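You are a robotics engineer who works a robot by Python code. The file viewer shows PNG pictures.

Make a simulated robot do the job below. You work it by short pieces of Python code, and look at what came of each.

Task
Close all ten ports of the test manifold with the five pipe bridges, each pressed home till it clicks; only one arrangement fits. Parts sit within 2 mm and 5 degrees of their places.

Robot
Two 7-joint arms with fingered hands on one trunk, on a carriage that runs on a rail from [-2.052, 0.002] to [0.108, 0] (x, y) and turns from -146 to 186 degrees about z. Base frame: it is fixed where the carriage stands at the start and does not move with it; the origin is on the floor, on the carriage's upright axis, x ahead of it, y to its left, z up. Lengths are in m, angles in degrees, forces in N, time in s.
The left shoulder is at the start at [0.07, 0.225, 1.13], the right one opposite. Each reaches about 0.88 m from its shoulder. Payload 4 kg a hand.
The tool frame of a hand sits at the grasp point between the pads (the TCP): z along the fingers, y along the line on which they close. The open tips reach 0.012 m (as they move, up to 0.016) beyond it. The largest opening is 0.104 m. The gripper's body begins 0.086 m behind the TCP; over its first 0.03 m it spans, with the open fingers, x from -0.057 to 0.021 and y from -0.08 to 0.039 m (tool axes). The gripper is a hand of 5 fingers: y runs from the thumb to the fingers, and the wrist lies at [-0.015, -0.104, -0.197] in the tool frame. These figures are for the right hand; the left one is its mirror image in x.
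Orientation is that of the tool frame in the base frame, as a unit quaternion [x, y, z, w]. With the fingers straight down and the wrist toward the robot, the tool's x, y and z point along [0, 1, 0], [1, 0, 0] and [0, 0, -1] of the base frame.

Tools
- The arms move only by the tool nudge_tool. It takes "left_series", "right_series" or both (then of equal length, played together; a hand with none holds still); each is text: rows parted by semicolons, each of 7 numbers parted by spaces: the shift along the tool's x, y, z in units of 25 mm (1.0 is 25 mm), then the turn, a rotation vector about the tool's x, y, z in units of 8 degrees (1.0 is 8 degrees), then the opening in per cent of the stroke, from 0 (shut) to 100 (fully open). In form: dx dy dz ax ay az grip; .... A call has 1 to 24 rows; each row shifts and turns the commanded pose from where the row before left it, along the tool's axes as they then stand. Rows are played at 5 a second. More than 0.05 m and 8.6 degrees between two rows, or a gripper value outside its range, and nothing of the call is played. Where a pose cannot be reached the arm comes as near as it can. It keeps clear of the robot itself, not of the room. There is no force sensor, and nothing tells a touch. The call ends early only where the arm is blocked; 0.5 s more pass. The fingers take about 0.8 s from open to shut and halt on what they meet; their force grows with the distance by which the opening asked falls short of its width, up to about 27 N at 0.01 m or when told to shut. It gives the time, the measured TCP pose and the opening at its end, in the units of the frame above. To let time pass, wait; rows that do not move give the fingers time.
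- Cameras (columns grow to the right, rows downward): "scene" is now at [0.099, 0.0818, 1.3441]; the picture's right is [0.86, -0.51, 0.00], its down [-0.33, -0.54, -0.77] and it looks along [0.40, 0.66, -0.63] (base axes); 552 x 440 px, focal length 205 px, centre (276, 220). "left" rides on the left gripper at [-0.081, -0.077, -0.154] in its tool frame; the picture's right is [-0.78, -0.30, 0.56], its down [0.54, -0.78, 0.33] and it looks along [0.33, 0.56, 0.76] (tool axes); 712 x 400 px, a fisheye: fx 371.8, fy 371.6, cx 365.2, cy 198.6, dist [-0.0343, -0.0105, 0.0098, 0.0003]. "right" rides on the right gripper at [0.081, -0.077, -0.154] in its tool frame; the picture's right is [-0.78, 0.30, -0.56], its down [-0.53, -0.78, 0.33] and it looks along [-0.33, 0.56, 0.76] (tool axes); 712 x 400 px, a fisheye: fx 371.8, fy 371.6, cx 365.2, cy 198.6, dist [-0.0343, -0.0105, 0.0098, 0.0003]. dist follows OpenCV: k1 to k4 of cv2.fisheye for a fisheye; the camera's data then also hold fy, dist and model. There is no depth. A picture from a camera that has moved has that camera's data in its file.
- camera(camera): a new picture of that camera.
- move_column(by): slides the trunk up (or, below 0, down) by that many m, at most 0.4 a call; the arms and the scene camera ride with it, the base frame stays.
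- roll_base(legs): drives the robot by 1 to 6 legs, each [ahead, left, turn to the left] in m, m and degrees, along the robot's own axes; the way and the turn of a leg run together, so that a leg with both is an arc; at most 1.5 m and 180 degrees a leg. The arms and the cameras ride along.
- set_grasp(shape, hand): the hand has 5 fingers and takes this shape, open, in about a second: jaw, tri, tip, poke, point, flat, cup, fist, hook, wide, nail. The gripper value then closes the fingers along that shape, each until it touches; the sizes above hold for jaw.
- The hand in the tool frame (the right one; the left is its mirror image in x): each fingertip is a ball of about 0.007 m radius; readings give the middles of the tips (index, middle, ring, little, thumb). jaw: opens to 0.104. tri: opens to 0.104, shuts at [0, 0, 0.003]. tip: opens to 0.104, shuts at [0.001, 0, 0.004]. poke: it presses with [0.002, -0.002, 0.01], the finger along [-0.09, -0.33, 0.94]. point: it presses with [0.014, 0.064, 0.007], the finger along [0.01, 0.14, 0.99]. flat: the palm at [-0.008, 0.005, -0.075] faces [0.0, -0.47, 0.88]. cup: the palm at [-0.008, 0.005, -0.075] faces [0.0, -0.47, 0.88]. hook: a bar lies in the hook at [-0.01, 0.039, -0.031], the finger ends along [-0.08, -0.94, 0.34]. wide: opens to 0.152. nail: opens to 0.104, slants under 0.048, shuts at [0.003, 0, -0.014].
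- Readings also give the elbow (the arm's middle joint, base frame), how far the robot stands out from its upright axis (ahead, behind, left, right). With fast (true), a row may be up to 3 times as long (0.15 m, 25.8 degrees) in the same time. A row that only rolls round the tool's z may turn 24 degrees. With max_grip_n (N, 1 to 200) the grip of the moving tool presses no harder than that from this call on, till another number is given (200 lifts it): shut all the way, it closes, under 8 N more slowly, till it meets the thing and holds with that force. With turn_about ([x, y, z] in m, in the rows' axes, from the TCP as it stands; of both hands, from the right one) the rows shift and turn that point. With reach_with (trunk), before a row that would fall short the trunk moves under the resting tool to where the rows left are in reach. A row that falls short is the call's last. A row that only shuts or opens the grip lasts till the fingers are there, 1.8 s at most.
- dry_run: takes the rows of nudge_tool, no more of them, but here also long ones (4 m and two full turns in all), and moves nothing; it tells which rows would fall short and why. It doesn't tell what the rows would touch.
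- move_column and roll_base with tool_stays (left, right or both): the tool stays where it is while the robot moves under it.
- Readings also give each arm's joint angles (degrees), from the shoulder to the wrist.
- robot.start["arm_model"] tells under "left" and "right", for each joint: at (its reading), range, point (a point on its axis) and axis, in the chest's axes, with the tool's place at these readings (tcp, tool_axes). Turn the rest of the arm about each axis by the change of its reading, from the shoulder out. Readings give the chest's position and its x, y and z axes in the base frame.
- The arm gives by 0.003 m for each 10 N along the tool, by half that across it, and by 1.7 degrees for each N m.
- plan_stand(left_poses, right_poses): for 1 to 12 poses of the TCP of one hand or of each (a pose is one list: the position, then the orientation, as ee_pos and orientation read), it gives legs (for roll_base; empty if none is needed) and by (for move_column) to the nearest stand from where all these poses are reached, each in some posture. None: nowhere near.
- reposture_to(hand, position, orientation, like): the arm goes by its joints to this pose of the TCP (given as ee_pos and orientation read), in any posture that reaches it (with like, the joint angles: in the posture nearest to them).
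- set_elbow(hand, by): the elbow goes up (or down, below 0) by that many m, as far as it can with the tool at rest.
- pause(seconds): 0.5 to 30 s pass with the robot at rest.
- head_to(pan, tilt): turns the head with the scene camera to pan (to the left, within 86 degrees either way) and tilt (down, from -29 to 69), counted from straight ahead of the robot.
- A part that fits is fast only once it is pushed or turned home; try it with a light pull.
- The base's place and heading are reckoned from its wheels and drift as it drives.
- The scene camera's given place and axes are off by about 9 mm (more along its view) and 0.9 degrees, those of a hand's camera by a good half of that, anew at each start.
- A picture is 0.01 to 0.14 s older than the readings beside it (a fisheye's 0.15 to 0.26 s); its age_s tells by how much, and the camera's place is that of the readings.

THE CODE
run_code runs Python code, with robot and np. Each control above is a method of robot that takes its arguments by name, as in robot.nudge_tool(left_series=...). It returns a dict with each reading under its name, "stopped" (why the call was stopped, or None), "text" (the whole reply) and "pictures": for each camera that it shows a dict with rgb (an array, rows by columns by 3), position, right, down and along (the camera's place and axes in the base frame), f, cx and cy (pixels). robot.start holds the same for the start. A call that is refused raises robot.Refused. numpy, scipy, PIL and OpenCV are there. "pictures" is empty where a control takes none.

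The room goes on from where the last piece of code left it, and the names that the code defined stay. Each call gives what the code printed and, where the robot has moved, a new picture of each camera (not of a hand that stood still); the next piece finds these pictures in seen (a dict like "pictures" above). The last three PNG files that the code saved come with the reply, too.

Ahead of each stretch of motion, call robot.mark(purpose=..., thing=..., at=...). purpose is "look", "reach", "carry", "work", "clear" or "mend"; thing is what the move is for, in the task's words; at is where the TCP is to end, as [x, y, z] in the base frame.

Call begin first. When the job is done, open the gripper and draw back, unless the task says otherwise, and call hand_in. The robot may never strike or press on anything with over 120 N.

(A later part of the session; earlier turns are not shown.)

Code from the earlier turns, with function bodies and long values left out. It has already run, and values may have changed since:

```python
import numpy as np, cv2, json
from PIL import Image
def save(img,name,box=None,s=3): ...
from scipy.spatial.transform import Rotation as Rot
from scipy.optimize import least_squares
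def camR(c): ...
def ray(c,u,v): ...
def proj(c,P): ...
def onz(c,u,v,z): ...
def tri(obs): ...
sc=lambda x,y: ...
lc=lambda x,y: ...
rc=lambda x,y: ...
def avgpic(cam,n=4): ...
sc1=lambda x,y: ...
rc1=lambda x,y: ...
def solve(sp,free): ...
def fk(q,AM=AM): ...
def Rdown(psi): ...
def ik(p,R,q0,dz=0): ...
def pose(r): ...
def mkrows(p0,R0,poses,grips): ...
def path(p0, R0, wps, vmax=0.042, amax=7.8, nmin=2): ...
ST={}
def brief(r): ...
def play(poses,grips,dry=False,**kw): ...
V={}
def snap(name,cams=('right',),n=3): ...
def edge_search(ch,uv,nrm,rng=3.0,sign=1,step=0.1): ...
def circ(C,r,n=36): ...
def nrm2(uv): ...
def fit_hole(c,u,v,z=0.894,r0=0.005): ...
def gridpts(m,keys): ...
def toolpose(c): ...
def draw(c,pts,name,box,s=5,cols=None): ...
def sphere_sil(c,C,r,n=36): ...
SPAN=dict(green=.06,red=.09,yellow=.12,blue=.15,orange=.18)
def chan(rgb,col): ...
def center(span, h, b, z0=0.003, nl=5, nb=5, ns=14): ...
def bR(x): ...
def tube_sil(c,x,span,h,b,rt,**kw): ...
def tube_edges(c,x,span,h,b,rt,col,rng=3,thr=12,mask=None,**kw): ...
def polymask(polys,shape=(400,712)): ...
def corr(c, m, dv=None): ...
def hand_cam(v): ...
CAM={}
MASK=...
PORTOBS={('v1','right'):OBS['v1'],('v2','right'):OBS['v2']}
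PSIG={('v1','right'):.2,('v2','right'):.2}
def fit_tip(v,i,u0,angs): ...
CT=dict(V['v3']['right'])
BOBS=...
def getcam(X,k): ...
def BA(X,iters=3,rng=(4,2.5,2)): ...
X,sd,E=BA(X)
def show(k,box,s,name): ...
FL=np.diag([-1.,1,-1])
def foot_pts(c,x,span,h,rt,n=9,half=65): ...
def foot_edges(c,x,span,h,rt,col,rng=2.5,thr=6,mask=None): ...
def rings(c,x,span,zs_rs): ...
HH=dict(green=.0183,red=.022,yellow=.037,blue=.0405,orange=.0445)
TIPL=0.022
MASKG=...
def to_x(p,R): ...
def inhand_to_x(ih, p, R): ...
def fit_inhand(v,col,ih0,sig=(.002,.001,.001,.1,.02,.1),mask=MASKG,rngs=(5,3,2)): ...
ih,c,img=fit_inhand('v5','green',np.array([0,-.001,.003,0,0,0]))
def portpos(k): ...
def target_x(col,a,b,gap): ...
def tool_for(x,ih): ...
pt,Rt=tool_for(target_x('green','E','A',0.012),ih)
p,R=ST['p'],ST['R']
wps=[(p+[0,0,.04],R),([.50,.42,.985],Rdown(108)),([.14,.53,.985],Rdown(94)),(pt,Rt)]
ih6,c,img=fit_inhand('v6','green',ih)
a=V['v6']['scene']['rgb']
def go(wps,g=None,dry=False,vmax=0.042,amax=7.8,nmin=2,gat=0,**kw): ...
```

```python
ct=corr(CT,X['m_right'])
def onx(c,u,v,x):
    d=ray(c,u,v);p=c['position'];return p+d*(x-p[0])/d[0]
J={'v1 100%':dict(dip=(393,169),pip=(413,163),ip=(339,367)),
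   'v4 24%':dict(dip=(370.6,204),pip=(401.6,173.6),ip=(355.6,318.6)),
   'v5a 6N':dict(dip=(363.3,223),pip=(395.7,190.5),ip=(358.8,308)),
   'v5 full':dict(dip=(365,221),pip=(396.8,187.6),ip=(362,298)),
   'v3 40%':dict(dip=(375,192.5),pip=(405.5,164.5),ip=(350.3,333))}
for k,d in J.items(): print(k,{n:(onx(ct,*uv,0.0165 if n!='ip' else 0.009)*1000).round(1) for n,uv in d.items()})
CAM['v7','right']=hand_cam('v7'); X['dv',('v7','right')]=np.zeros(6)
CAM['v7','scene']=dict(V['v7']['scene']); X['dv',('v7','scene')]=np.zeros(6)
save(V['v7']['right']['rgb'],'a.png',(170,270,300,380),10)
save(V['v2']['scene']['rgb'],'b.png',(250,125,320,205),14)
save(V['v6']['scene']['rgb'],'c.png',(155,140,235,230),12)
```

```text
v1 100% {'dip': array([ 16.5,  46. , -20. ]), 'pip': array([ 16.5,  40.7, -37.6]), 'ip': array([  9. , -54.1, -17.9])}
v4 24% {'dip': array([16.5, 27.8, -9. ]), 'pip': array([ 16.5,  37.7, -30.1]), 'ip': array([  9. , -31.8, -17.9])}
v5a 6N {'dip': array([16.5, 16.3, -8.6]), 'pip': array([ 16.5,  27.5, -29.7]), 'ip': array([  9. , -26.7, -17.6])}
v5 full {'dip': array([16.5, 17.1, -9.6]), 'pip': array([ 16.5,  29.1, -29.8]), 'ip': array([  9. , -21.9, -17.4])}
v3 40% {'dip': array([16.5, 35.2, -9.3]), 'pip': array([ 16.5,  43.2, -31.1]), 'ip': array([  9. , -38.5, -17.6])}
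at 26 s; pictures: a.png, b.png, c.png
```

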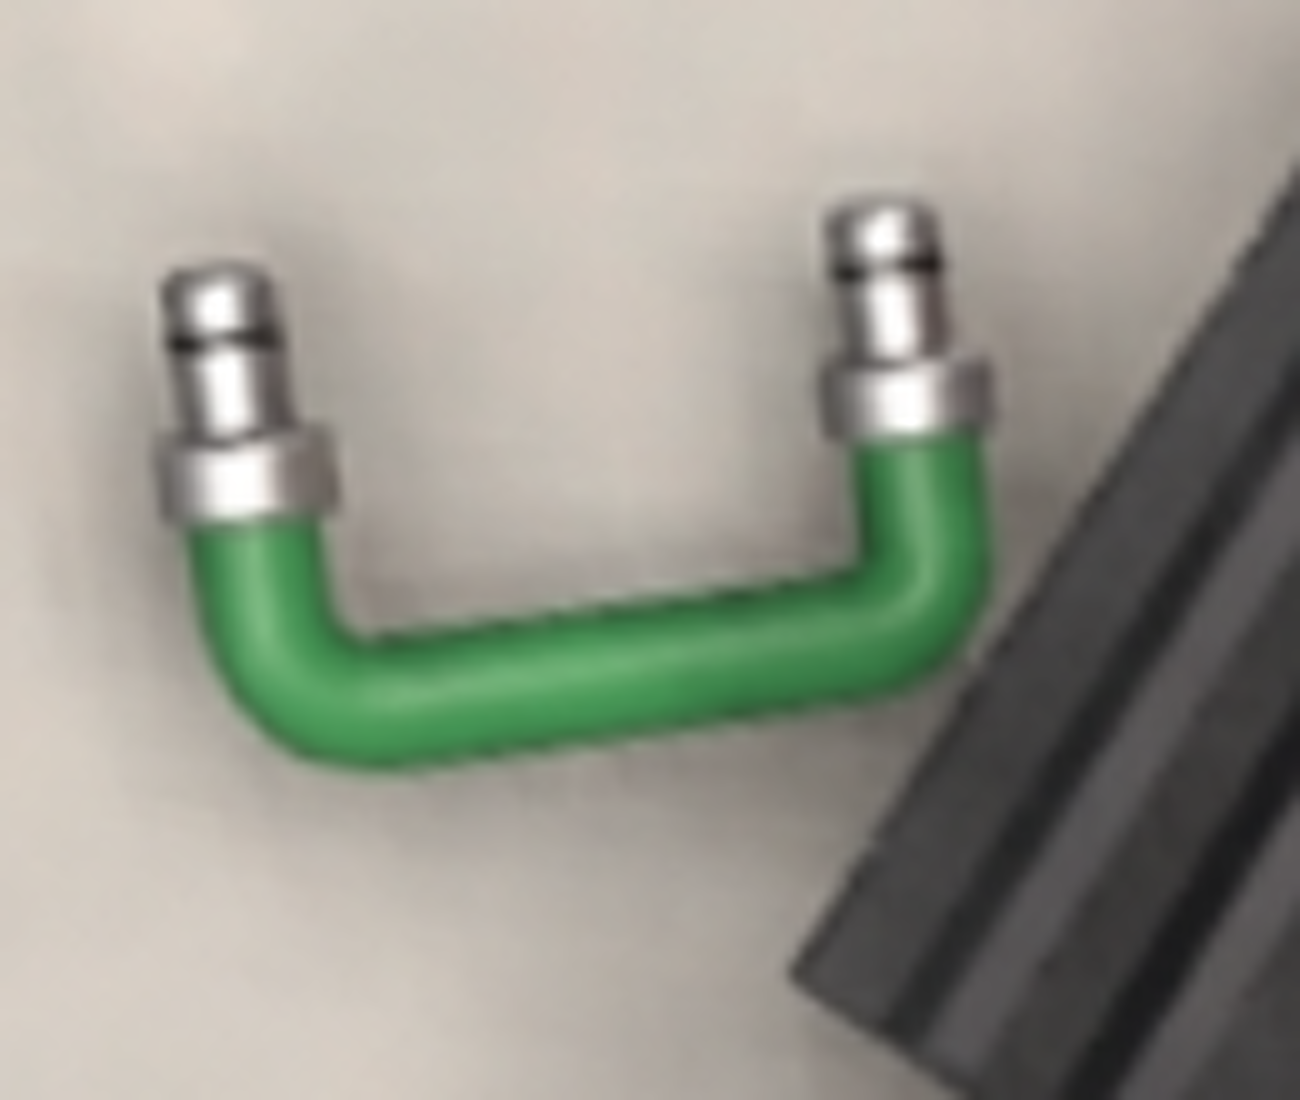

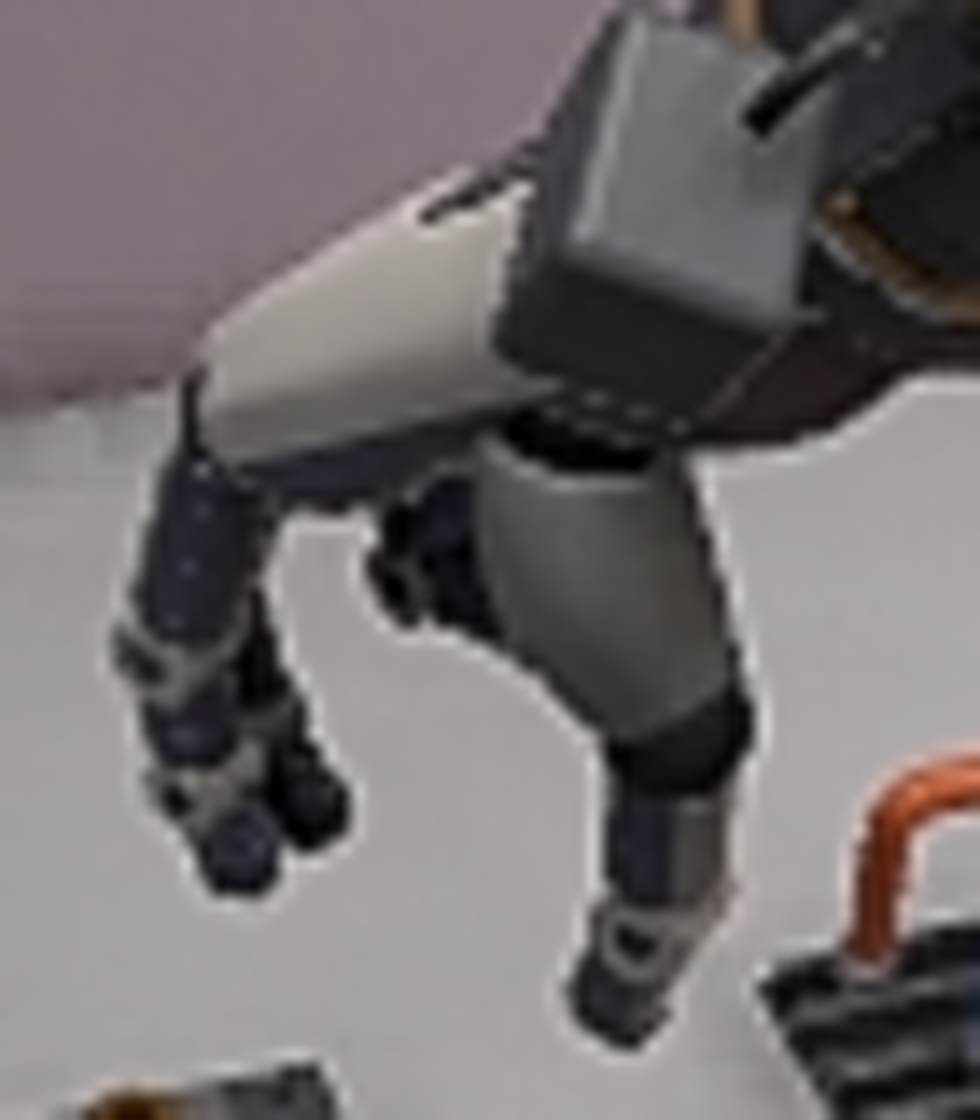

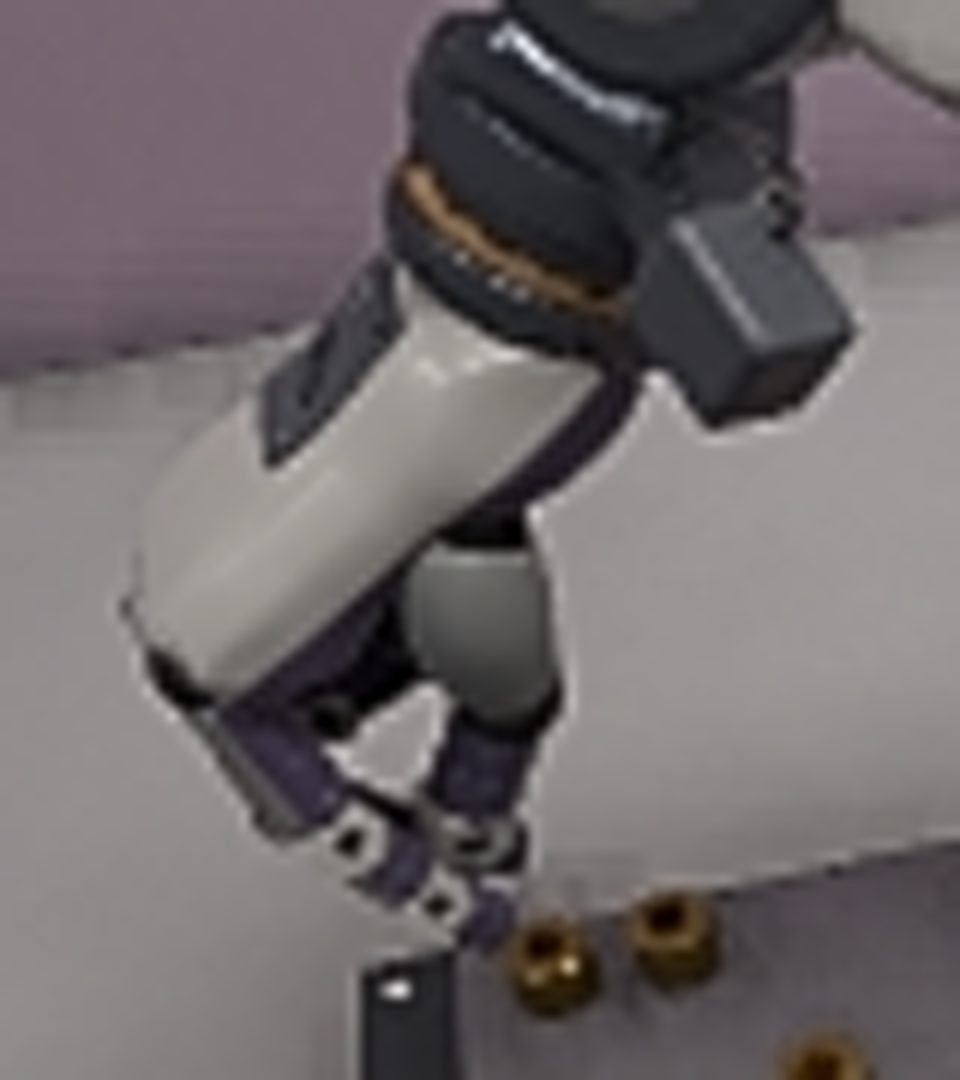

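```python
CAM['v6','right']=hand_cam('v6'); X['dv',('v6','right')]=np.zeros(6)
def port_obs(k,keys,mask=None):
    c=getcam(X,k);out={}
    for n in keys:
        u,v=proj(c,portpos(n))[0]
        if not(10<u<700 and 10<v<390): continue
        o=fit_hole(c,u,v,z=X['man'][2])
        if o is None: continue
        print(n,(o[0]-[u,v]).round(2),round(o[1]*1000,2),round(o[2],2),end=' | ')
        if o[2]<0.45 and 0.0044<o[1]<0.0056: out[n]=o[0]
    print();return out
PORTOBS['v6','right']=port_obs(('v6','right'),'ABEFH');PSIG['v6','right']=.2
PORTOBS['v7','right']=port_obs(('v7','right'),'HEFIAB')
PORTOBS.pop(('v4','right'),None)
for k in [('v5','right')]: CAM.pop(k);X.pop(('dv',k))
MASK['v7','right']=polymask([[(328,312),(360,312),(398,315),(412,285),(440,262),(500,235),(712,235),(712,400),(520,400),(512,335),(480,350),(420,378),(390,368),(328,352)]])
for k in [('v7','right'),('v7','scene')]: print(k)
c7=getcam(X,('v7','right'));z7=lambda x,y:(170+(x+.5)/10-.5,270+(y+.5)/10-.5)
a=onz(c7,*z7(250,480),0.857);b=onz(c7,*z7(908,400),0.857);print(a,b,np.linalg.norm(a-b))
d=(b-a)/np.linalg.norm(b-a);yaw=np.arctan2(d[1],d[0]);leg=np.array([-d[1],d[0],0]);print(np.degrees(yaw),leg)
SPAN['glie']=.06;HH['glie']=HH['green'];_chan=chan
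def chan(rgb,col): return _chan(rgb,'green' if col=='glie' else col)
X['b','glie']=np.r_[((a+b)/2-leg*0.021)[:2],0.855,yaw,0,np.radians(95)]
BOBS+=[(('v4','right'),['green']),(('v7','right'),['glie','red','yellow','blue','orange']),(('v7','scene'),['glie','red','yellow','blue','orange'])]
X,sd,E=BA(X,rng=(3,2.5,2))
for k in X:
    if k[0]!='dv' or k[1][1]=='right': print(k,(X[k]*1000).round(1),'+-',(sd[k]*1000).round(1))
c7=getcam(X,('v7','right'))
def outline(c,x,col,prof):
    # silhouette lines of the turned ends: prof = [(depth0,depth1,radius)]
    R=bR(x);out=[]
    for sx in(-1,1):
        for z0,z1,r_ in prof:
            P=x[:3]+np.array([[sx*SPAN[col]/2,0,-HH[col]-z] for z in np.linspace(z0,z1,6)])@R.T
            N=np.cross(R[:,2],P-c['position']);N/=np.linalg.norm(N,axis=1)[:,None];out+=[P+r_*N,P-r_*N]
            C=circ([sx*SPAN[col]/2,0,-HH[col]-z1],r_,30)@R.T+x[:3];ctr=C.mean(0);out.append(C[(C-ctr)@(c['position']-ctr)>0])
    return proj(c,np.concatenate(out))
PROF=[(0,.007,.0075),(.007,.021,.0048)]
_=draw(c7,[tube_sil(c7,X['b','glie'],.06,HH['green'],*X['shape'])[0],outline(c7,X['b','glie'],'green',PROF)],'a.png',(170,270,300,380),10)
```

```text
A [ 1.33 -0.17] 5.22 0.14 | B [ 1.33 -0.08] 5.21 0.18 | E [ 1.14 -0.14] 5.21 0.14 | F [1.35 0.15] 5.21 0.14 | H [ 1.16 -0.22] 5.19 0.12 | 
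H [0.57 0.59] 6.42 0.33 | E [-0.12 -0.21] 6.37 0.42 | F [0.   0.31] 4.52 0.15 | I [0.03 0.51] 4.68 0.16 | A [-0.16 -0.15] 8.26 0.46 | B [1.06 1.91] 6.88 0.3 | 
('v7', 'right')
('v7', 'scene')
[0.6008 0.3677 0.857 ] [0.5587 0.4101 0.857 ] 0.059722721928311955
134.7605090291351 [-0.7101 -0.7041  0.    ]
cost 170.9620220064174 1794
cost 169.9645218872944 1797
cost 172.18879523569368 1801
m_right [-2.6 -3.1  2.7 -8.   1.4  3.7] +- [0.5 0.5 0.9 1.6 1.5 1.6]
m_left [ 0.2 -1.1 -1.9  5.1  1.9  6.5] +- [1.7 1.8 1.2 3.6 3.2 2.6]
m_scene [ 6.   4.6 -2.1  7.1 -9.6  0.7] +- [2.1 2.1 1.3 3.3 3.3 1.9]
base [-0.2  0.4 -0.3] +- [1.4 1.3 2.2]
man [128.6 539.9 895.3  -2.8] +- [0.5 0.5 0.9 1.9]
shape [10.4  5.5] +- [0.3 0. ]
('dv', ('v0', 'right')) [-0.   0.1  0.2  0.9 -0.1  0.9] +- [0.7 0.6 0.7 1.7 1.9 1.7]
('dv', ('v1', 'right')) [ 0.3 -0.3 -0.3 -1.3  0.1 -1. ] +- [0.6 0.5 0.5 1.7 1.6 1.4]
('dv', ('v2', 'right')) [-0.1  0.2  0.  -0.1 -0.8  0.1] +- [0.4 0.5 0.5 1.6 1.6 1.3]
('dv', ('v3', 'right')) [-0.4  1.   0.1  0.7  1.5 -0.2] +- [0.4 0.4 0.5 1.8 1.4 1.3]
('b', 'green') [ 568.2  399.9  890.7 1957.6  -73.    15.7] +- [ 0.5  0.5  0.9  3.6  7.9 27.9]
('b', 'red') [498.4 489.4 897.2  -1.5  -0.7  20.2] +- [ 0.5  0.5  0.9  3.5  4.5 17.9]
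('b', 'yellow') [498.6 529.3 913.   -3.5   1.9   2.8] +- [ 0.5  0.5  0.9  2.9  3.9 11.7]
('b', 'blue') [498.4 569.7 916.2   0.7  -0.  -25.6] +- [ 0.7  0.6  1.   3.6  4.  19.8]
('b', 'orange') [498.8 610.  920.3   0.5   2.8 -39.8] +- [ 0.7  0.8  1.1  4.2  4.  20. ]
('dv', ('v4', 'right')) [ 0.1 -0.3 -0.3 -0.4 -0.1 -0.7] +- [0.5 0.4 0.6 2.  2.  1.9]
('dv', ('v7', 'right')) [ 0.1 -0.3  0.6  0.1  0.   0.2] +- [0.5 0.5 0.5 1.8 1.5 1.5]
('dv', ('v6', 'right')) [-0.  -0.2 -0.4 -0.1  0.1 -0.5] +- [0.5 0.5 0.5 1.8 1.9 1.4]
('b', 'glie') [ 594.9  401.6  856.6 2347.6   13.2 1855.3] +- [ 0.6  0.6  1.1  7.2 15.6 60.9]
at 26 s; pictures: a.png
```

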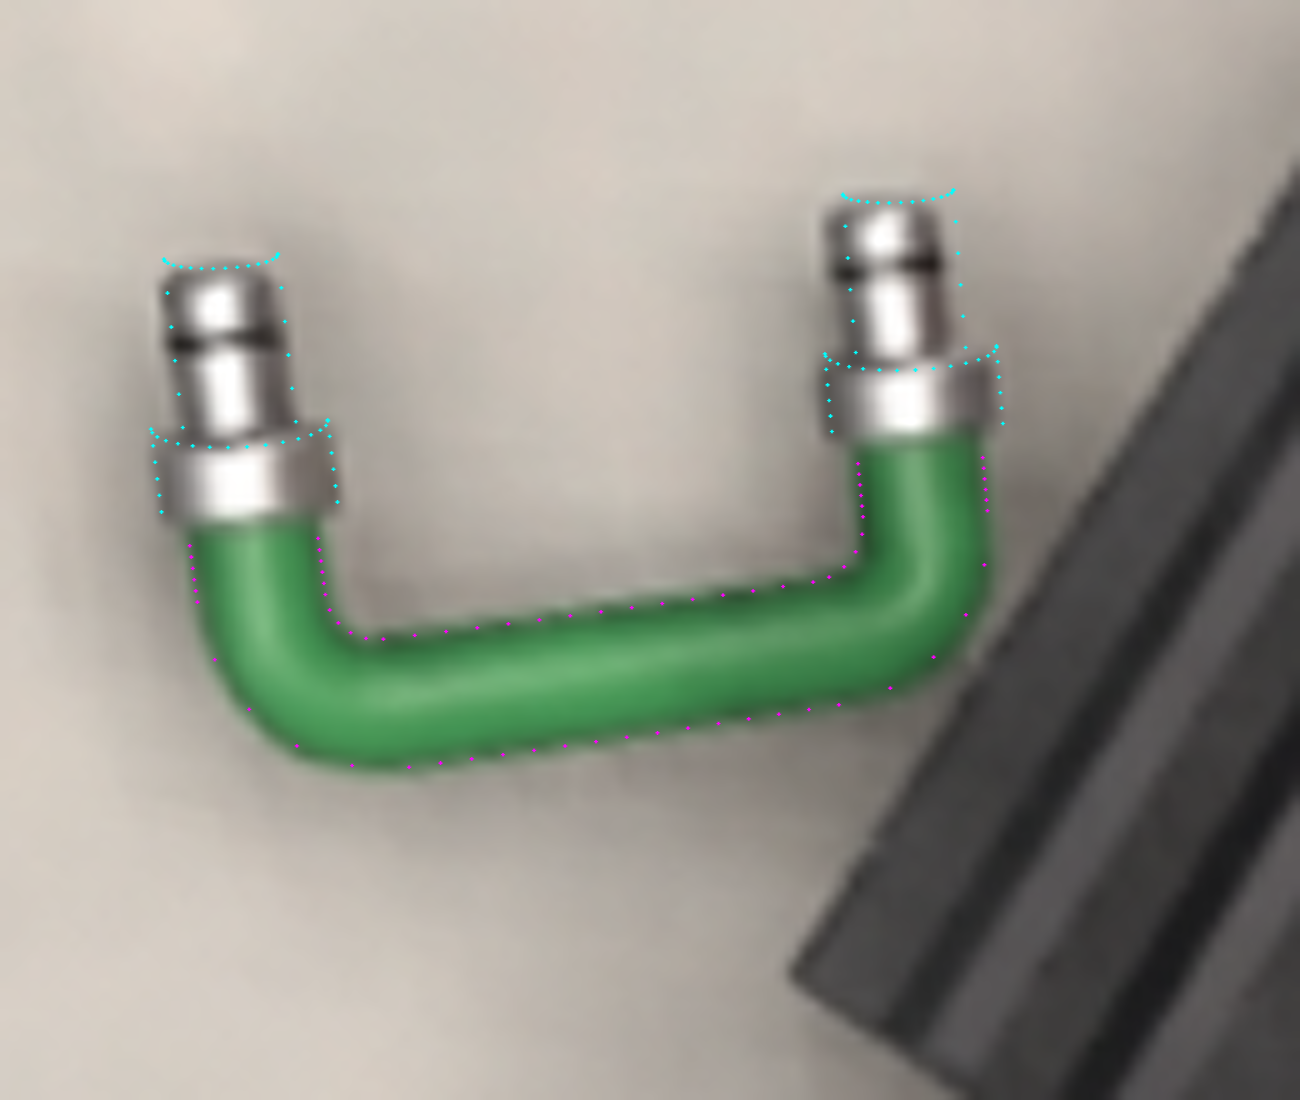

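```python
def Rh(psi,tau=0,pitch=0): return Rdown(psi)@Rot.from_euler('x',-tau,degrees=True).as_matrix()@Rot.from_euler('y',pitch,degrees=True).as_matrix()
print(Rh(0,45))
q0=np.array(ST['r']['right_joint angles'])
for n,p,psi,tau in [('pick',[.595,.402,.852],134.5,0),('pick',[.595,.402,.852],-45.5,0),('tilt',[.58,.40,.90],134.5,45),('groove',[.5,.43,.885],0,45),('groove',[.5,.448,.89],0,0),('blk',[.27,.54,.90],90,45),('AE',[.039,.555,.92],90,45),('AE',[.039,.555,.92],90,-45),('AE',[.039,.555,.92],90,80),('AE',[.039,.555,.92],-90,80),('AE',[.039,.555,.92],-90,45)]:
    q,e,el=ik(p,Rh(psi,tau),q0); print(n,psi,tau,q.round(0),round(e,1),el)
go([([.595,.402,.92],Rh(134.5)),([.595,.402,.852],Rh(134.5))],dry=True)
```

```text
[[-1.      0.      0.    ]
 [ 0.      0.7071  0.7071]
 [ 0.      0.7071 -0.7071]]
pick 134.5 0 [  79.   76.  -89.   78.  117. -104. -132.] 0.0 [0.6496 0.1712 1.1101]
pick -45.5 0 [ 29. 102. -52. 127.  43. -62.  94.] 0.0 [0.6606 0.057  1.1829]
tilt 134.5 45 [ 106.   61. -147.   61.  162. -115. -145.] 62.4 [0.6155 0.2456 1.1626]
groove 0 45 [ 14. 104. -69. 133. 119.  56. -37.] 0.0 [0.6591 0.0637 1.1929]
groove 0 0 [ 28.  98. -41. 126.  62. -46.  45.] 0.0 [0.6632 0.0703 1.1659]
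blk 90 45 [ 33.  35. -18.  79. 120. -84. -75.] 0.0 [0.5149 0.2418 0.9044]
AE 90 45 [ 42.  16. -35.  82. 105. -63. -63.] 0.0 [0.4071 0.3042 0.8951]
AE 90 -45 [ 94. -10. -97.  53.  95. -93. -28.] 0.0 [0.2459 0.4023 1.1523]
AE 90 80 [ 30.   1. -16.  66. 126. -75. -92.] 0.0 [0.3271 0.2585 0.845 ]
AE -90 80 [ 108.  -23. -136.   80.  100. -115. -172.] 217.7 [0.1783 0.3681 1.2116]
AE -90 45 [ 106.  -23. -128.   71.  102. -115. -172.] 136.4 [0.1764 0.3699 1.2013]
8 rows
every row is in reach
right fingertips at the last pose, as now bent (base frame): [[0.579, 0.373, 0.847], [0.566, 0.386, 0.847], [0.582, 0.424, 0.906], [0.574, 0.434, 0.913], [0.617, 0.423, 0.848]]
at 26 s; pictures: scene
```

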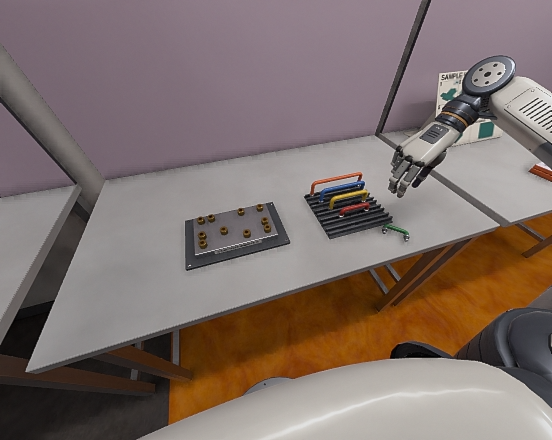

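```python
def Rh(psi,tau=0,pitch=0): return Rdown(psi)@Rot.from_euler('x',tau,degrees=True).as_matrix()@Rot.from_euler('y',pitch,degrees=True).as_matrix()
xl=X['b','glie']; Rn=Rh(np.degrees(xl[3])); pn=np.r_[xl[:2],0.885]-Rn[:,0]*0.002
robot.mark(purpose="mend",thing="green pipe bridge",at=[*pn[:2],0.85])
r=robot.set_grasp(shape='nail',hand='right'); print(r['right_fingertips'],r['right_width']); ST['g']=100
r=go([(pn+[0,0,.04],Rh(130)),(pn,Rn)],g=21,vmax=0.035,max_grip_n=5)
r=robot.pause(seconds=0.5); brief(r); ST['r']=r
snap('v8',('right','scene'))
def addview(v,cams=('right',)):
    for k in cams:
        CAM[v,k]=hand_cam(v) if k=='right' else dict(V[v][k]); X['dv',(v,k)]=np.zeros(6)
addview('v8')
_=show(('v8','right'),(240,150,480,370),5,'a.png')
save(V['v8']['scene']['rgb'],'b.png',(360,160,450,250),10)
```

```text
[[0.0021, 0.0586, 0.0037], [-0.0096, -0.0033, -0.0412], [-0.0256, -0.0072, -0.0555], [-0.0372, -0.0078, -0.0625], [0.0005, -0.0586, 0.002]] 0.0984
t 29.3 stopped None pos [0.5937 0.4019 0.8833] err mm [ 0.2 -1.1 -1.7] rot err [-0.18  0.45 -0.2 ] psi 134.31 w 0.0219
  q [68.8, 76.1, -72.8, 78.7, 114.5, -110.2, -128.0] elbow [0.6506, 0.1682, 1.1038] chest [0.1005, 0.0004, 1.1367]
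  tips [[0.0037, 0.0153, -0.0143], [-0.0078, -0.0045, -0.0478], [-0.0254, -0.0065, -0.0555], [-0.0372, -0.0081, -0.0633], [0.002, -0.0189, -0.0163]]
t 29.8 stopped None pos [0.5938 0.4021 0.8831] err mm [ 0.3 -0.9 -1.9] rot err [-0.02  0.26  0.21] psi 134.72 w 0.022
  q [68.8, 76.0, -72.8, 78.7, 114.3, -110.4, -128.4] elbow [0.6508, 0.1699, 1.1054] chest [0.1005, 0.0006, 1.1367]
  tips [[0.0024, 0.0172, -0.0142], [-0.0088, -0.0037, -0.0469], [-0.0249, -0.0077, -0.0551], [-0.0364, -0.0081, -0.0609], [0.0019, -0.019, -0.0148]]
at 30 s; pictures: scene, right, a.png, b.png
```

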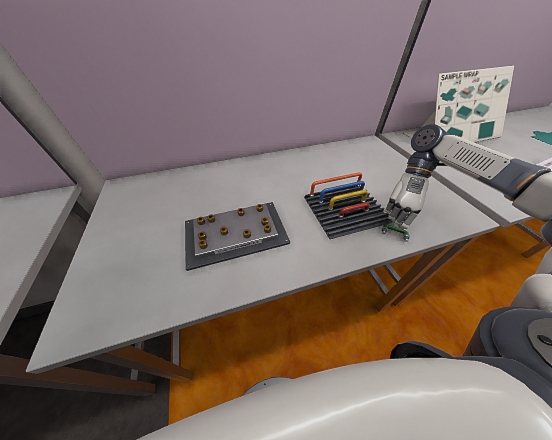

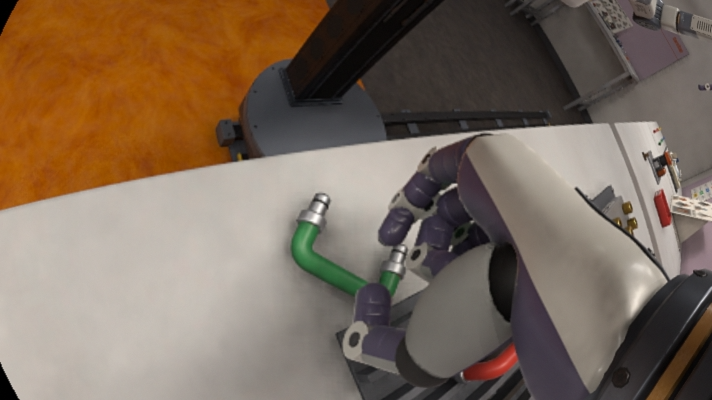

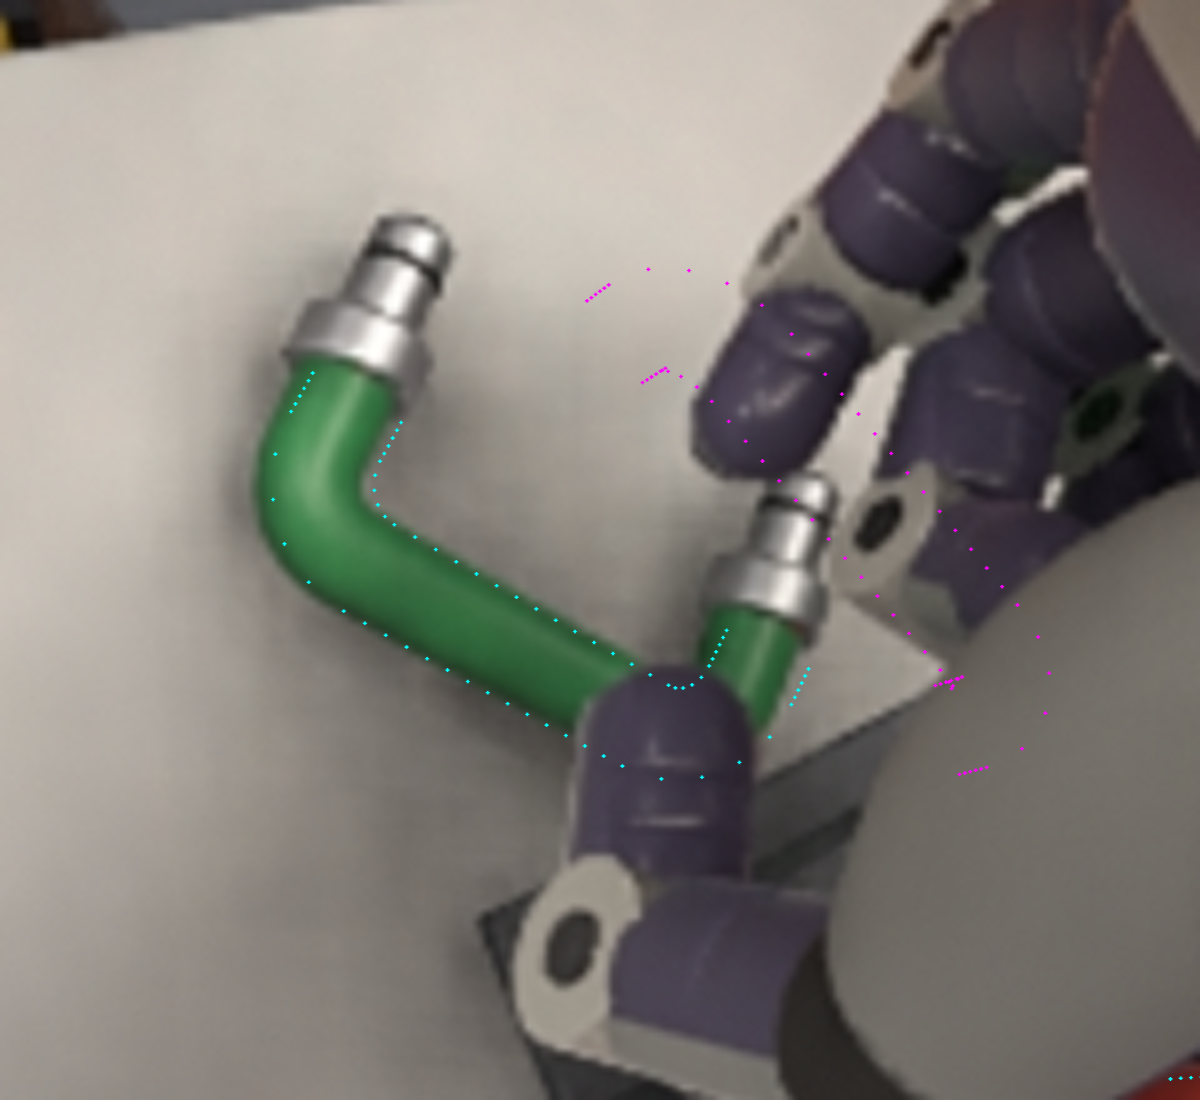

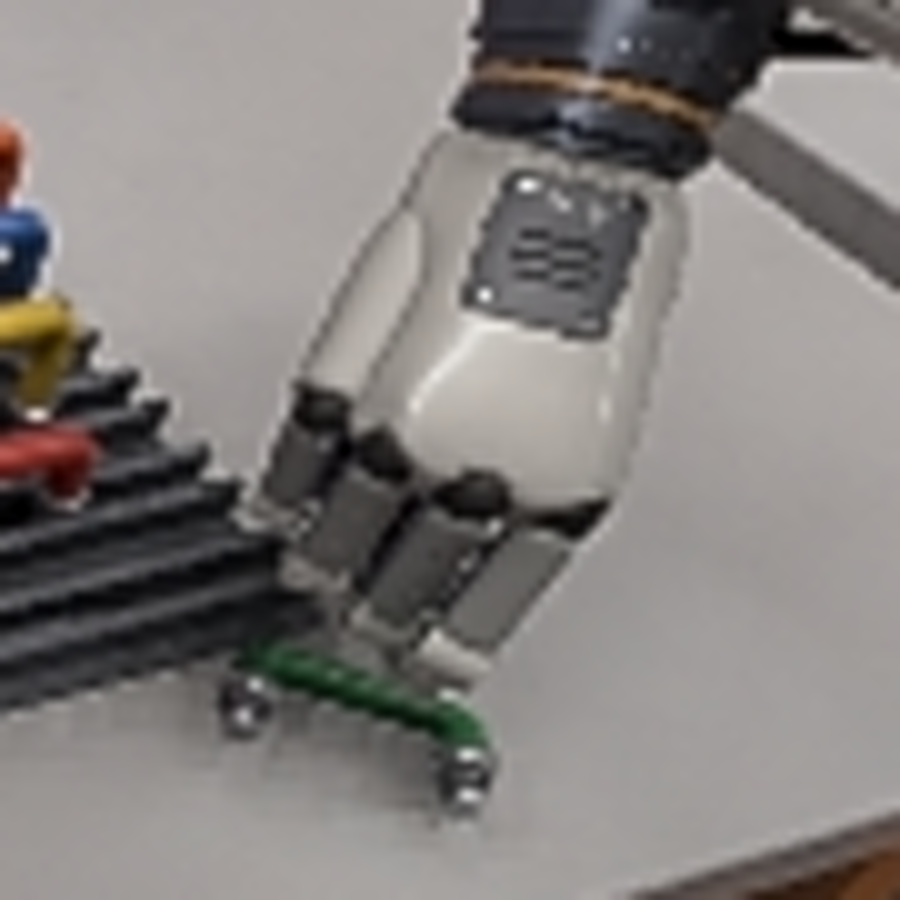

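```python
MASK['v8','right']=polymask([[(353,290),(375,280),(392,288),(394,322),(410,318),(418,285),(404,255),(420,215),(500,200),(712,235),(712,400),(340,400),(340,335)]])
BOBS+=[(('v8','right'),['glie'])]
X,sd,E=BA(X,rng=(4,2.5,2))
for k in ['m_right','man',('b','glie'),('dv',('v8','right')),('dv',('v7','right'))]: print(k,(X[k]*1000).round(1),'+-',(sd[k]*1000).round(1))
def toolBA(v):
    c=CAM[v,'right'];dv=X['dv',(v,'right')];return c['pivot']+dv[:3],Rot.from_rotvec(dv[3:]).as_matrix()@c['Rtool']
p8,R8=toolBA('v8');print(p8,ST['p']);print('bar in tool',R8.T@(X['b','glie'][:3]-p8))
c8=getcam(X,('v8','right'))
cor=onz(c8,240+480/5-.4,150+918/5-.4,0.853);print('corner',cor,R8.T@(cor-p8))
print(tri([(c8,240+480/5-.4,150+918/5-.4),(getcam(X,('v7','right')),)+z7(790,972),(getcam(X,('v3','right')),240+150/4-.4,140+876/4-.4)]))
ct=corr(CT,X['m_right'])
print('thumb ip',onx(ct,354,339,0.011),'index dip',onx(ct,395.5,197.5,0.0105),'mid dip',onx(ct,415.5,254.5,0.0))
_=draw(c8,[tube_sil(c8,X['b','glie'],.06,HH['green'],*X['shape'])[0],outline(c8,X['b','glie'],'green',PROF)],'a.png',(270,170,440,350),6)
```

```text
cost 186.75483984243473 1862
cost 184.37119154365303 1859
cost 179.7850438415383 1853
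m_right [-2.7 -3.1  2.2 -7.9  1.9  4.4] +- [0.5 0.5 0.8 1.6 1.5 1.5]
man [128.7 539.7 895.6  -3.5] +- [0.5 0.5 0.9 1.8]
('b', 'glie') [ 594.9  401.4  856.4 2357.9    4.2 1776. ] +- [ 0.5  0.5  1.   5.2  9.8 49.8]
('dv', ('v8', 'right')) [-0.1  0.9  0.6  0.2  0.1 -0.9] +- [0.5 0.5 0.6 2.  2.  2. ]
('dv', ('v7', 'right')) [ 0.2 -0.7  0.6 -0.3 -0.   0.5] +- [0.4 0.4 0.5 1.8 1.5 1.4]
[0.5937 0.4022 0.8837] [0.5935 0.403  0.885 ]
bar in tool [ 0.0015 -0.0003  0.0273]
corner [0.6086 0.4297 0.853 ] [-0.009  -0.03    0.0306]
(array([0.6077, 0.4298, 0.851 ]), [array([-0.4, -0.2]), array([0.2, 0.3]), array([ 0.2, -0.4])])
thumb ip [ 0.011  -0.0425 -0.0253] index dip [ 0.0105  0.0312 -0.0207] mid dip [ 0.      0.0008 -0.0345]
at 30 s; pictures: a.png
```

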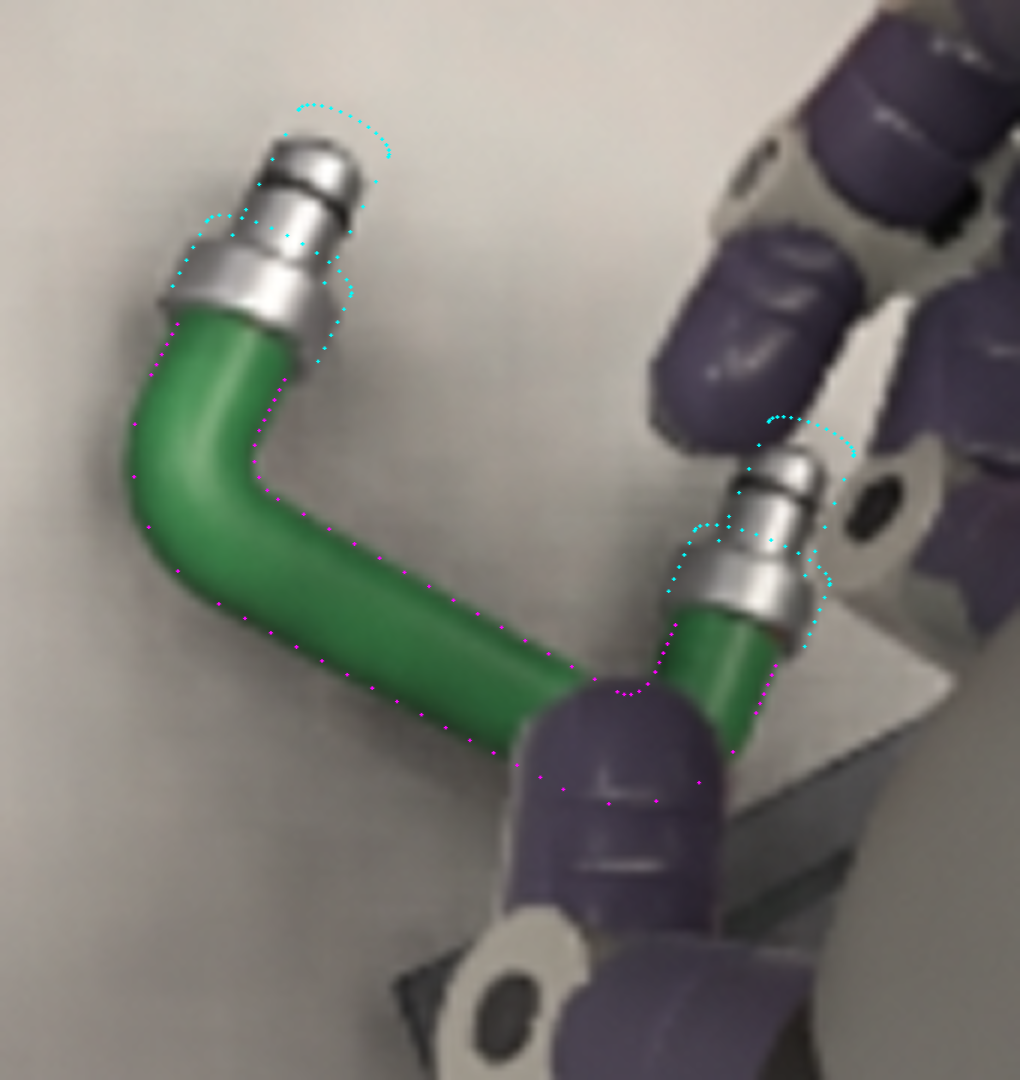

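```python
pd=ST['p'].copy(); pd[2]=0.8435; pd+=ST['R']@np.array([-0.0005,0.0003,0])
robot.mark(purpose="mend",thing="green pipe bridge",at=pd.tolist())
r=go([(pd,ST['R'])],vmax=0.012)
snap('v9',('right',));addview('v9')
c9=getcam(X,('v9','right'))
_=draw(c9,[tube_sil(c9,X['b','glie'],.06,HH['green'],*X['shape'])[0]],'a.png',(280,160,480,370),5)
```

```text
t 31.1 stopped None pos [0.5932 0.4019 0.8427] err mm [ 0.3 -1.3 -0.8] rot err [-0.02  0.26  0.21] psi 134.72 w 0.0222
  q [64.5, 74.7, -73.9, 77.1, 113.1, -105.7, -131.3] elbow [0.6485, 0.1722, 1.0927] chest [0.1002, 0.0005, 1.1368]
  tips [[0.0024, 0.0172, -0.0142], [-0.0088, -0.0037, -0.0469], [-0.0249, -0.0077, -0.0551], [-0.0364, -0.0081, -0.0609], [0.0019, -0.019, -0.0148]]
at 31 s; pictures: scene, right, a.png
```

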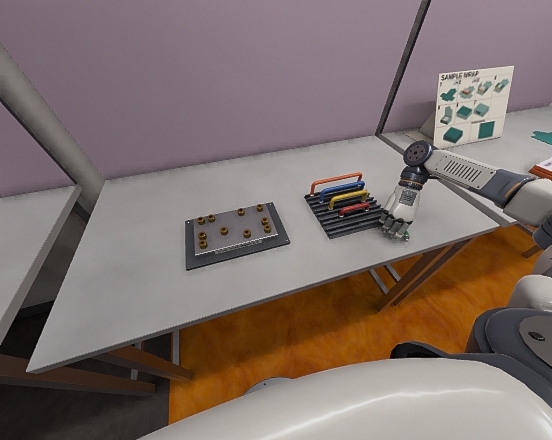

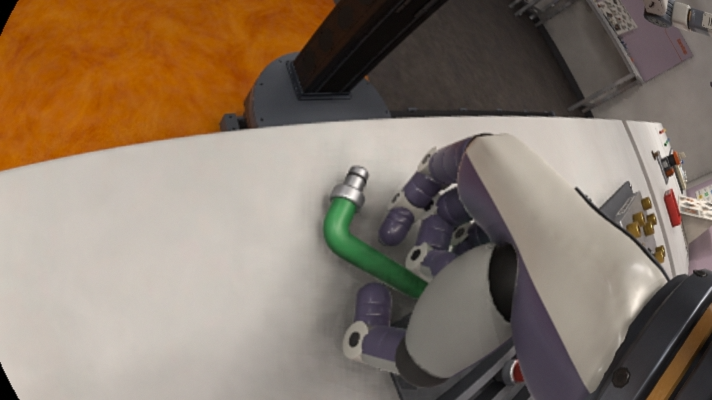

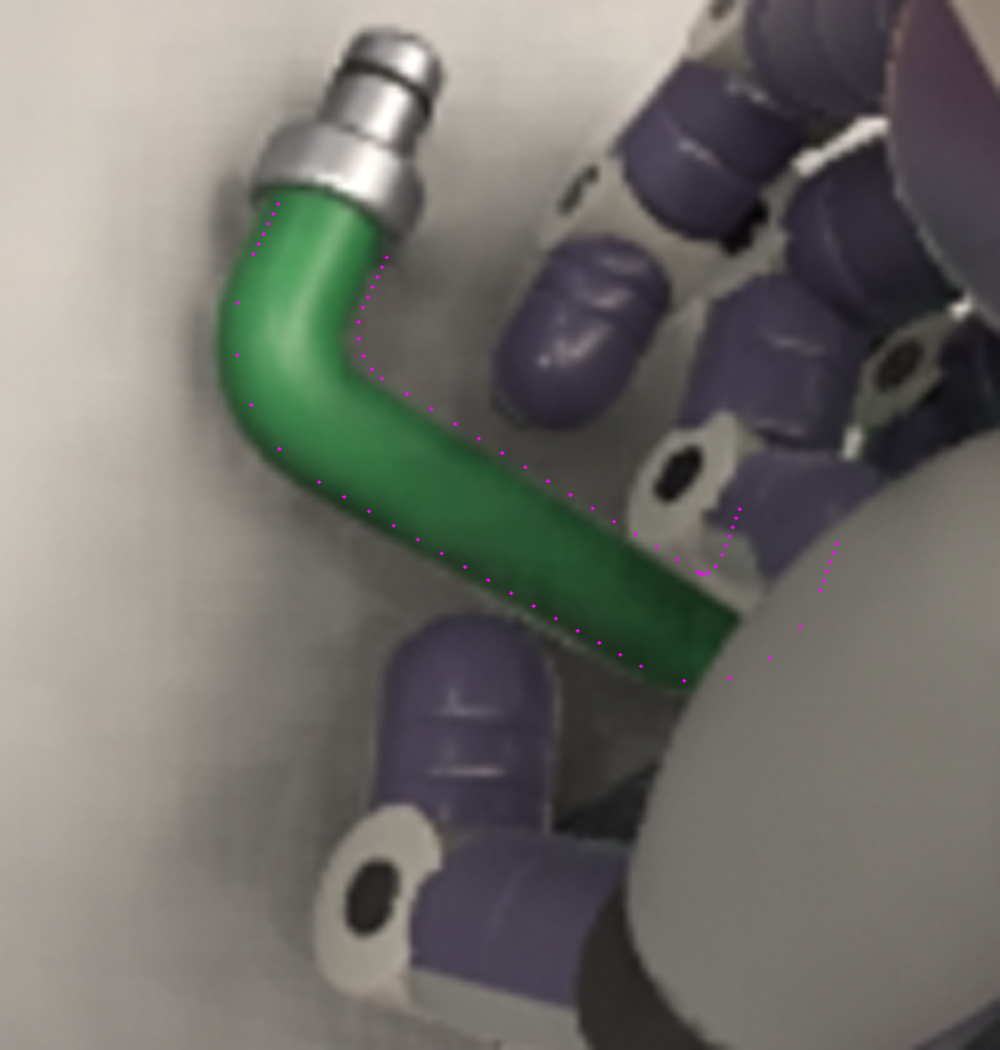

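```python
MASK['v9','right']=polymask([[(353,290),(375,280),(392,288),(394,322),(408,318),(424,284),(404,268),(404,250),(420,215),(500,200),(712,235),(712,400),(340,400),(340,335)]])
BOBS+=[(('v9','right'),['glie'])]
X,sd,E=BA(X,rng=(4,2.5,2))
for k in ['m_right','man',('b','glie'),('dv',('v8','right')),('dv',('v9','right'))]: print(k,(X[k]*1000).round(1),'+-',(sd[k]*1000).round(1))
p9,R9=toolBA('v9');print(p9,ST['p'],toolpose(V['v9']['right'])[0]);print('bar in tool',R9.T@(X['b','glie'][:3]-p9))
c9=getcam(X,('v9','right'))
_=draw(c9,[tube_sil(c9,X['b','glie'],.06,HH['green'],*X['shape'])[0],outline(c9,X['b','glie'],'green',PROF)],'a.png',(280,150,480,370),5)
```

```text
cost 194.59767513773485 1901
cost 194.91997822856803 1901
cost 196.52766185329222 1899
m_right [-2.6 -3.   2.2 -7.7  1.8  4.5] +- [0.5 0.5 0.8 1.6 1.5 1.5]
man [128.7 539.7 895.6  -3.5] +- [0.5 0.5 0.9 1.8]
('b', 'glie') [ 595.1  401.4  856.  2358.7    2.5 1786.4] +- [ 0.5  0.5  0.9  4.6  8.5 41.6]
('dv', ('v8', 'right')) [ 0.2  0.8  0.5  0.3  0.2 -0.8] +- [0.4 0.4 0.5 2.  2.  2. ]
('dv', ('v9', 'right')) [-0.8  0.1  0.3 -0.1 -0.2 -0.1] +- [0.5 0.4 0.6 2.  2.  2. ]
[0.5922 0.4018 0.8432] [0.5929 0.4032 0.8435] [0.5929 0.4016 0.8431]
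bar in tool [ 0.0023 -0.0017 -0.0129]
at 31 s; pictures: a.png
```

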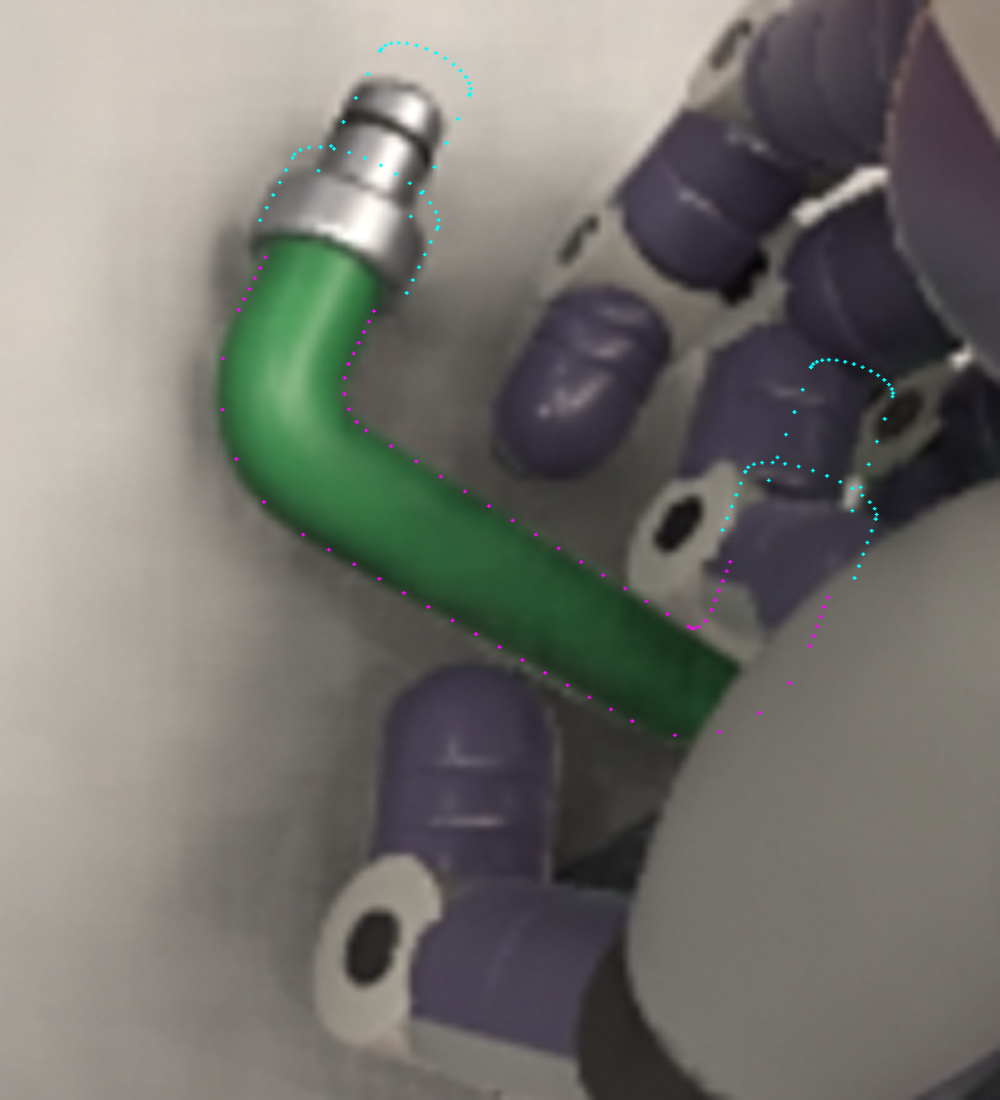

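```python
pd=ST['p']+[0,0,-0.0025]+ST['R']@np.array([0,-0.0005,0])
r=play([(pd,ST['R'])],[21])
snap('v10',('right',));addview('v10')
a=cv2.resize(V['v9']['right']['rgb'][160:370,300:450],None,fx=5,fy=5,interpolation=cv2.INTER_CUBIC);b=cv2.resize(V['v10']['right']['rgb'][160:370,300:450],None,fx=5,fy=5,interpolation=cv2.INTER_CUBIC)
Image.fromarray(np.hstack([a,b])).save('a.png')
def shift(a,b,box):
    A=cv2.cvtColor(a[box[1]:box[3],box[0]:box[2]],cv2.COLOR_RGB2GRAY).astype(np.float32);B=cv2.cvtColor(b[box[1]:box[3],box[0]:box[2]],cv2.COLOR_RGB2GRAY).astype(np.float32)
    W=np.eye(2,3,dtype=np.float32)
    try: cc,W=cv2.findTransformECC(A,B,W,cv2.MOTION_TRANSLATION,(3,100,1e-5),None,3);return W[:,2].round(2),round(cc,3)
    except Exception as e: return None
for n,bx in dict(index=(378,205,415,248),thumb=(345,283,395,362),bridge=(318,160,372,255)).items(): print(n,shift(V['v9']['right']['rgb'],V['v10']['right']['rgb'],bx),shift(V['v8']['right']['rgb'],V['v9']['right']['rgb'],bx))
```

```text
t 31.7 stopped None pos [0.5933 0.402  0.8425] err mm [ 0.  -1.5  1.5] rot err [-0.02  0.26  0.21] psi 134.72 w 0.0223
  q [64.5, 74.6, -73.8, 76.9, 113.0, -105.7, -131.4] elbow [0.651, 0.172, 1.0936] chest [0.0996, -0.0013, 1.1363]
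  tips [[0.0024, 0.0172, -0.0142], [-0.0088, -0.0037, -0.0469], [-0.0249, -0.0077, -0.0551], [-0.0364, -0.0081, -0.0609], [0.0022, -0.0182, -0.0155]]
index (array([1.  , 0.25], dtype=float32), 0.983) (array([-0.12,  0.75], dtype=float32), 0.602)
thumb (array([-0.01, -0.15], dtype=float32), 0.996) (array([-0.07, -0.01], dtype=float32), 0.917)
bridge (array([ 2.09, -1.24], dtype=float32), 0.989) (array([  7.68, -15.82], dtype=float32), 0.506)
at 32 s; pictures: scene, a.png
```

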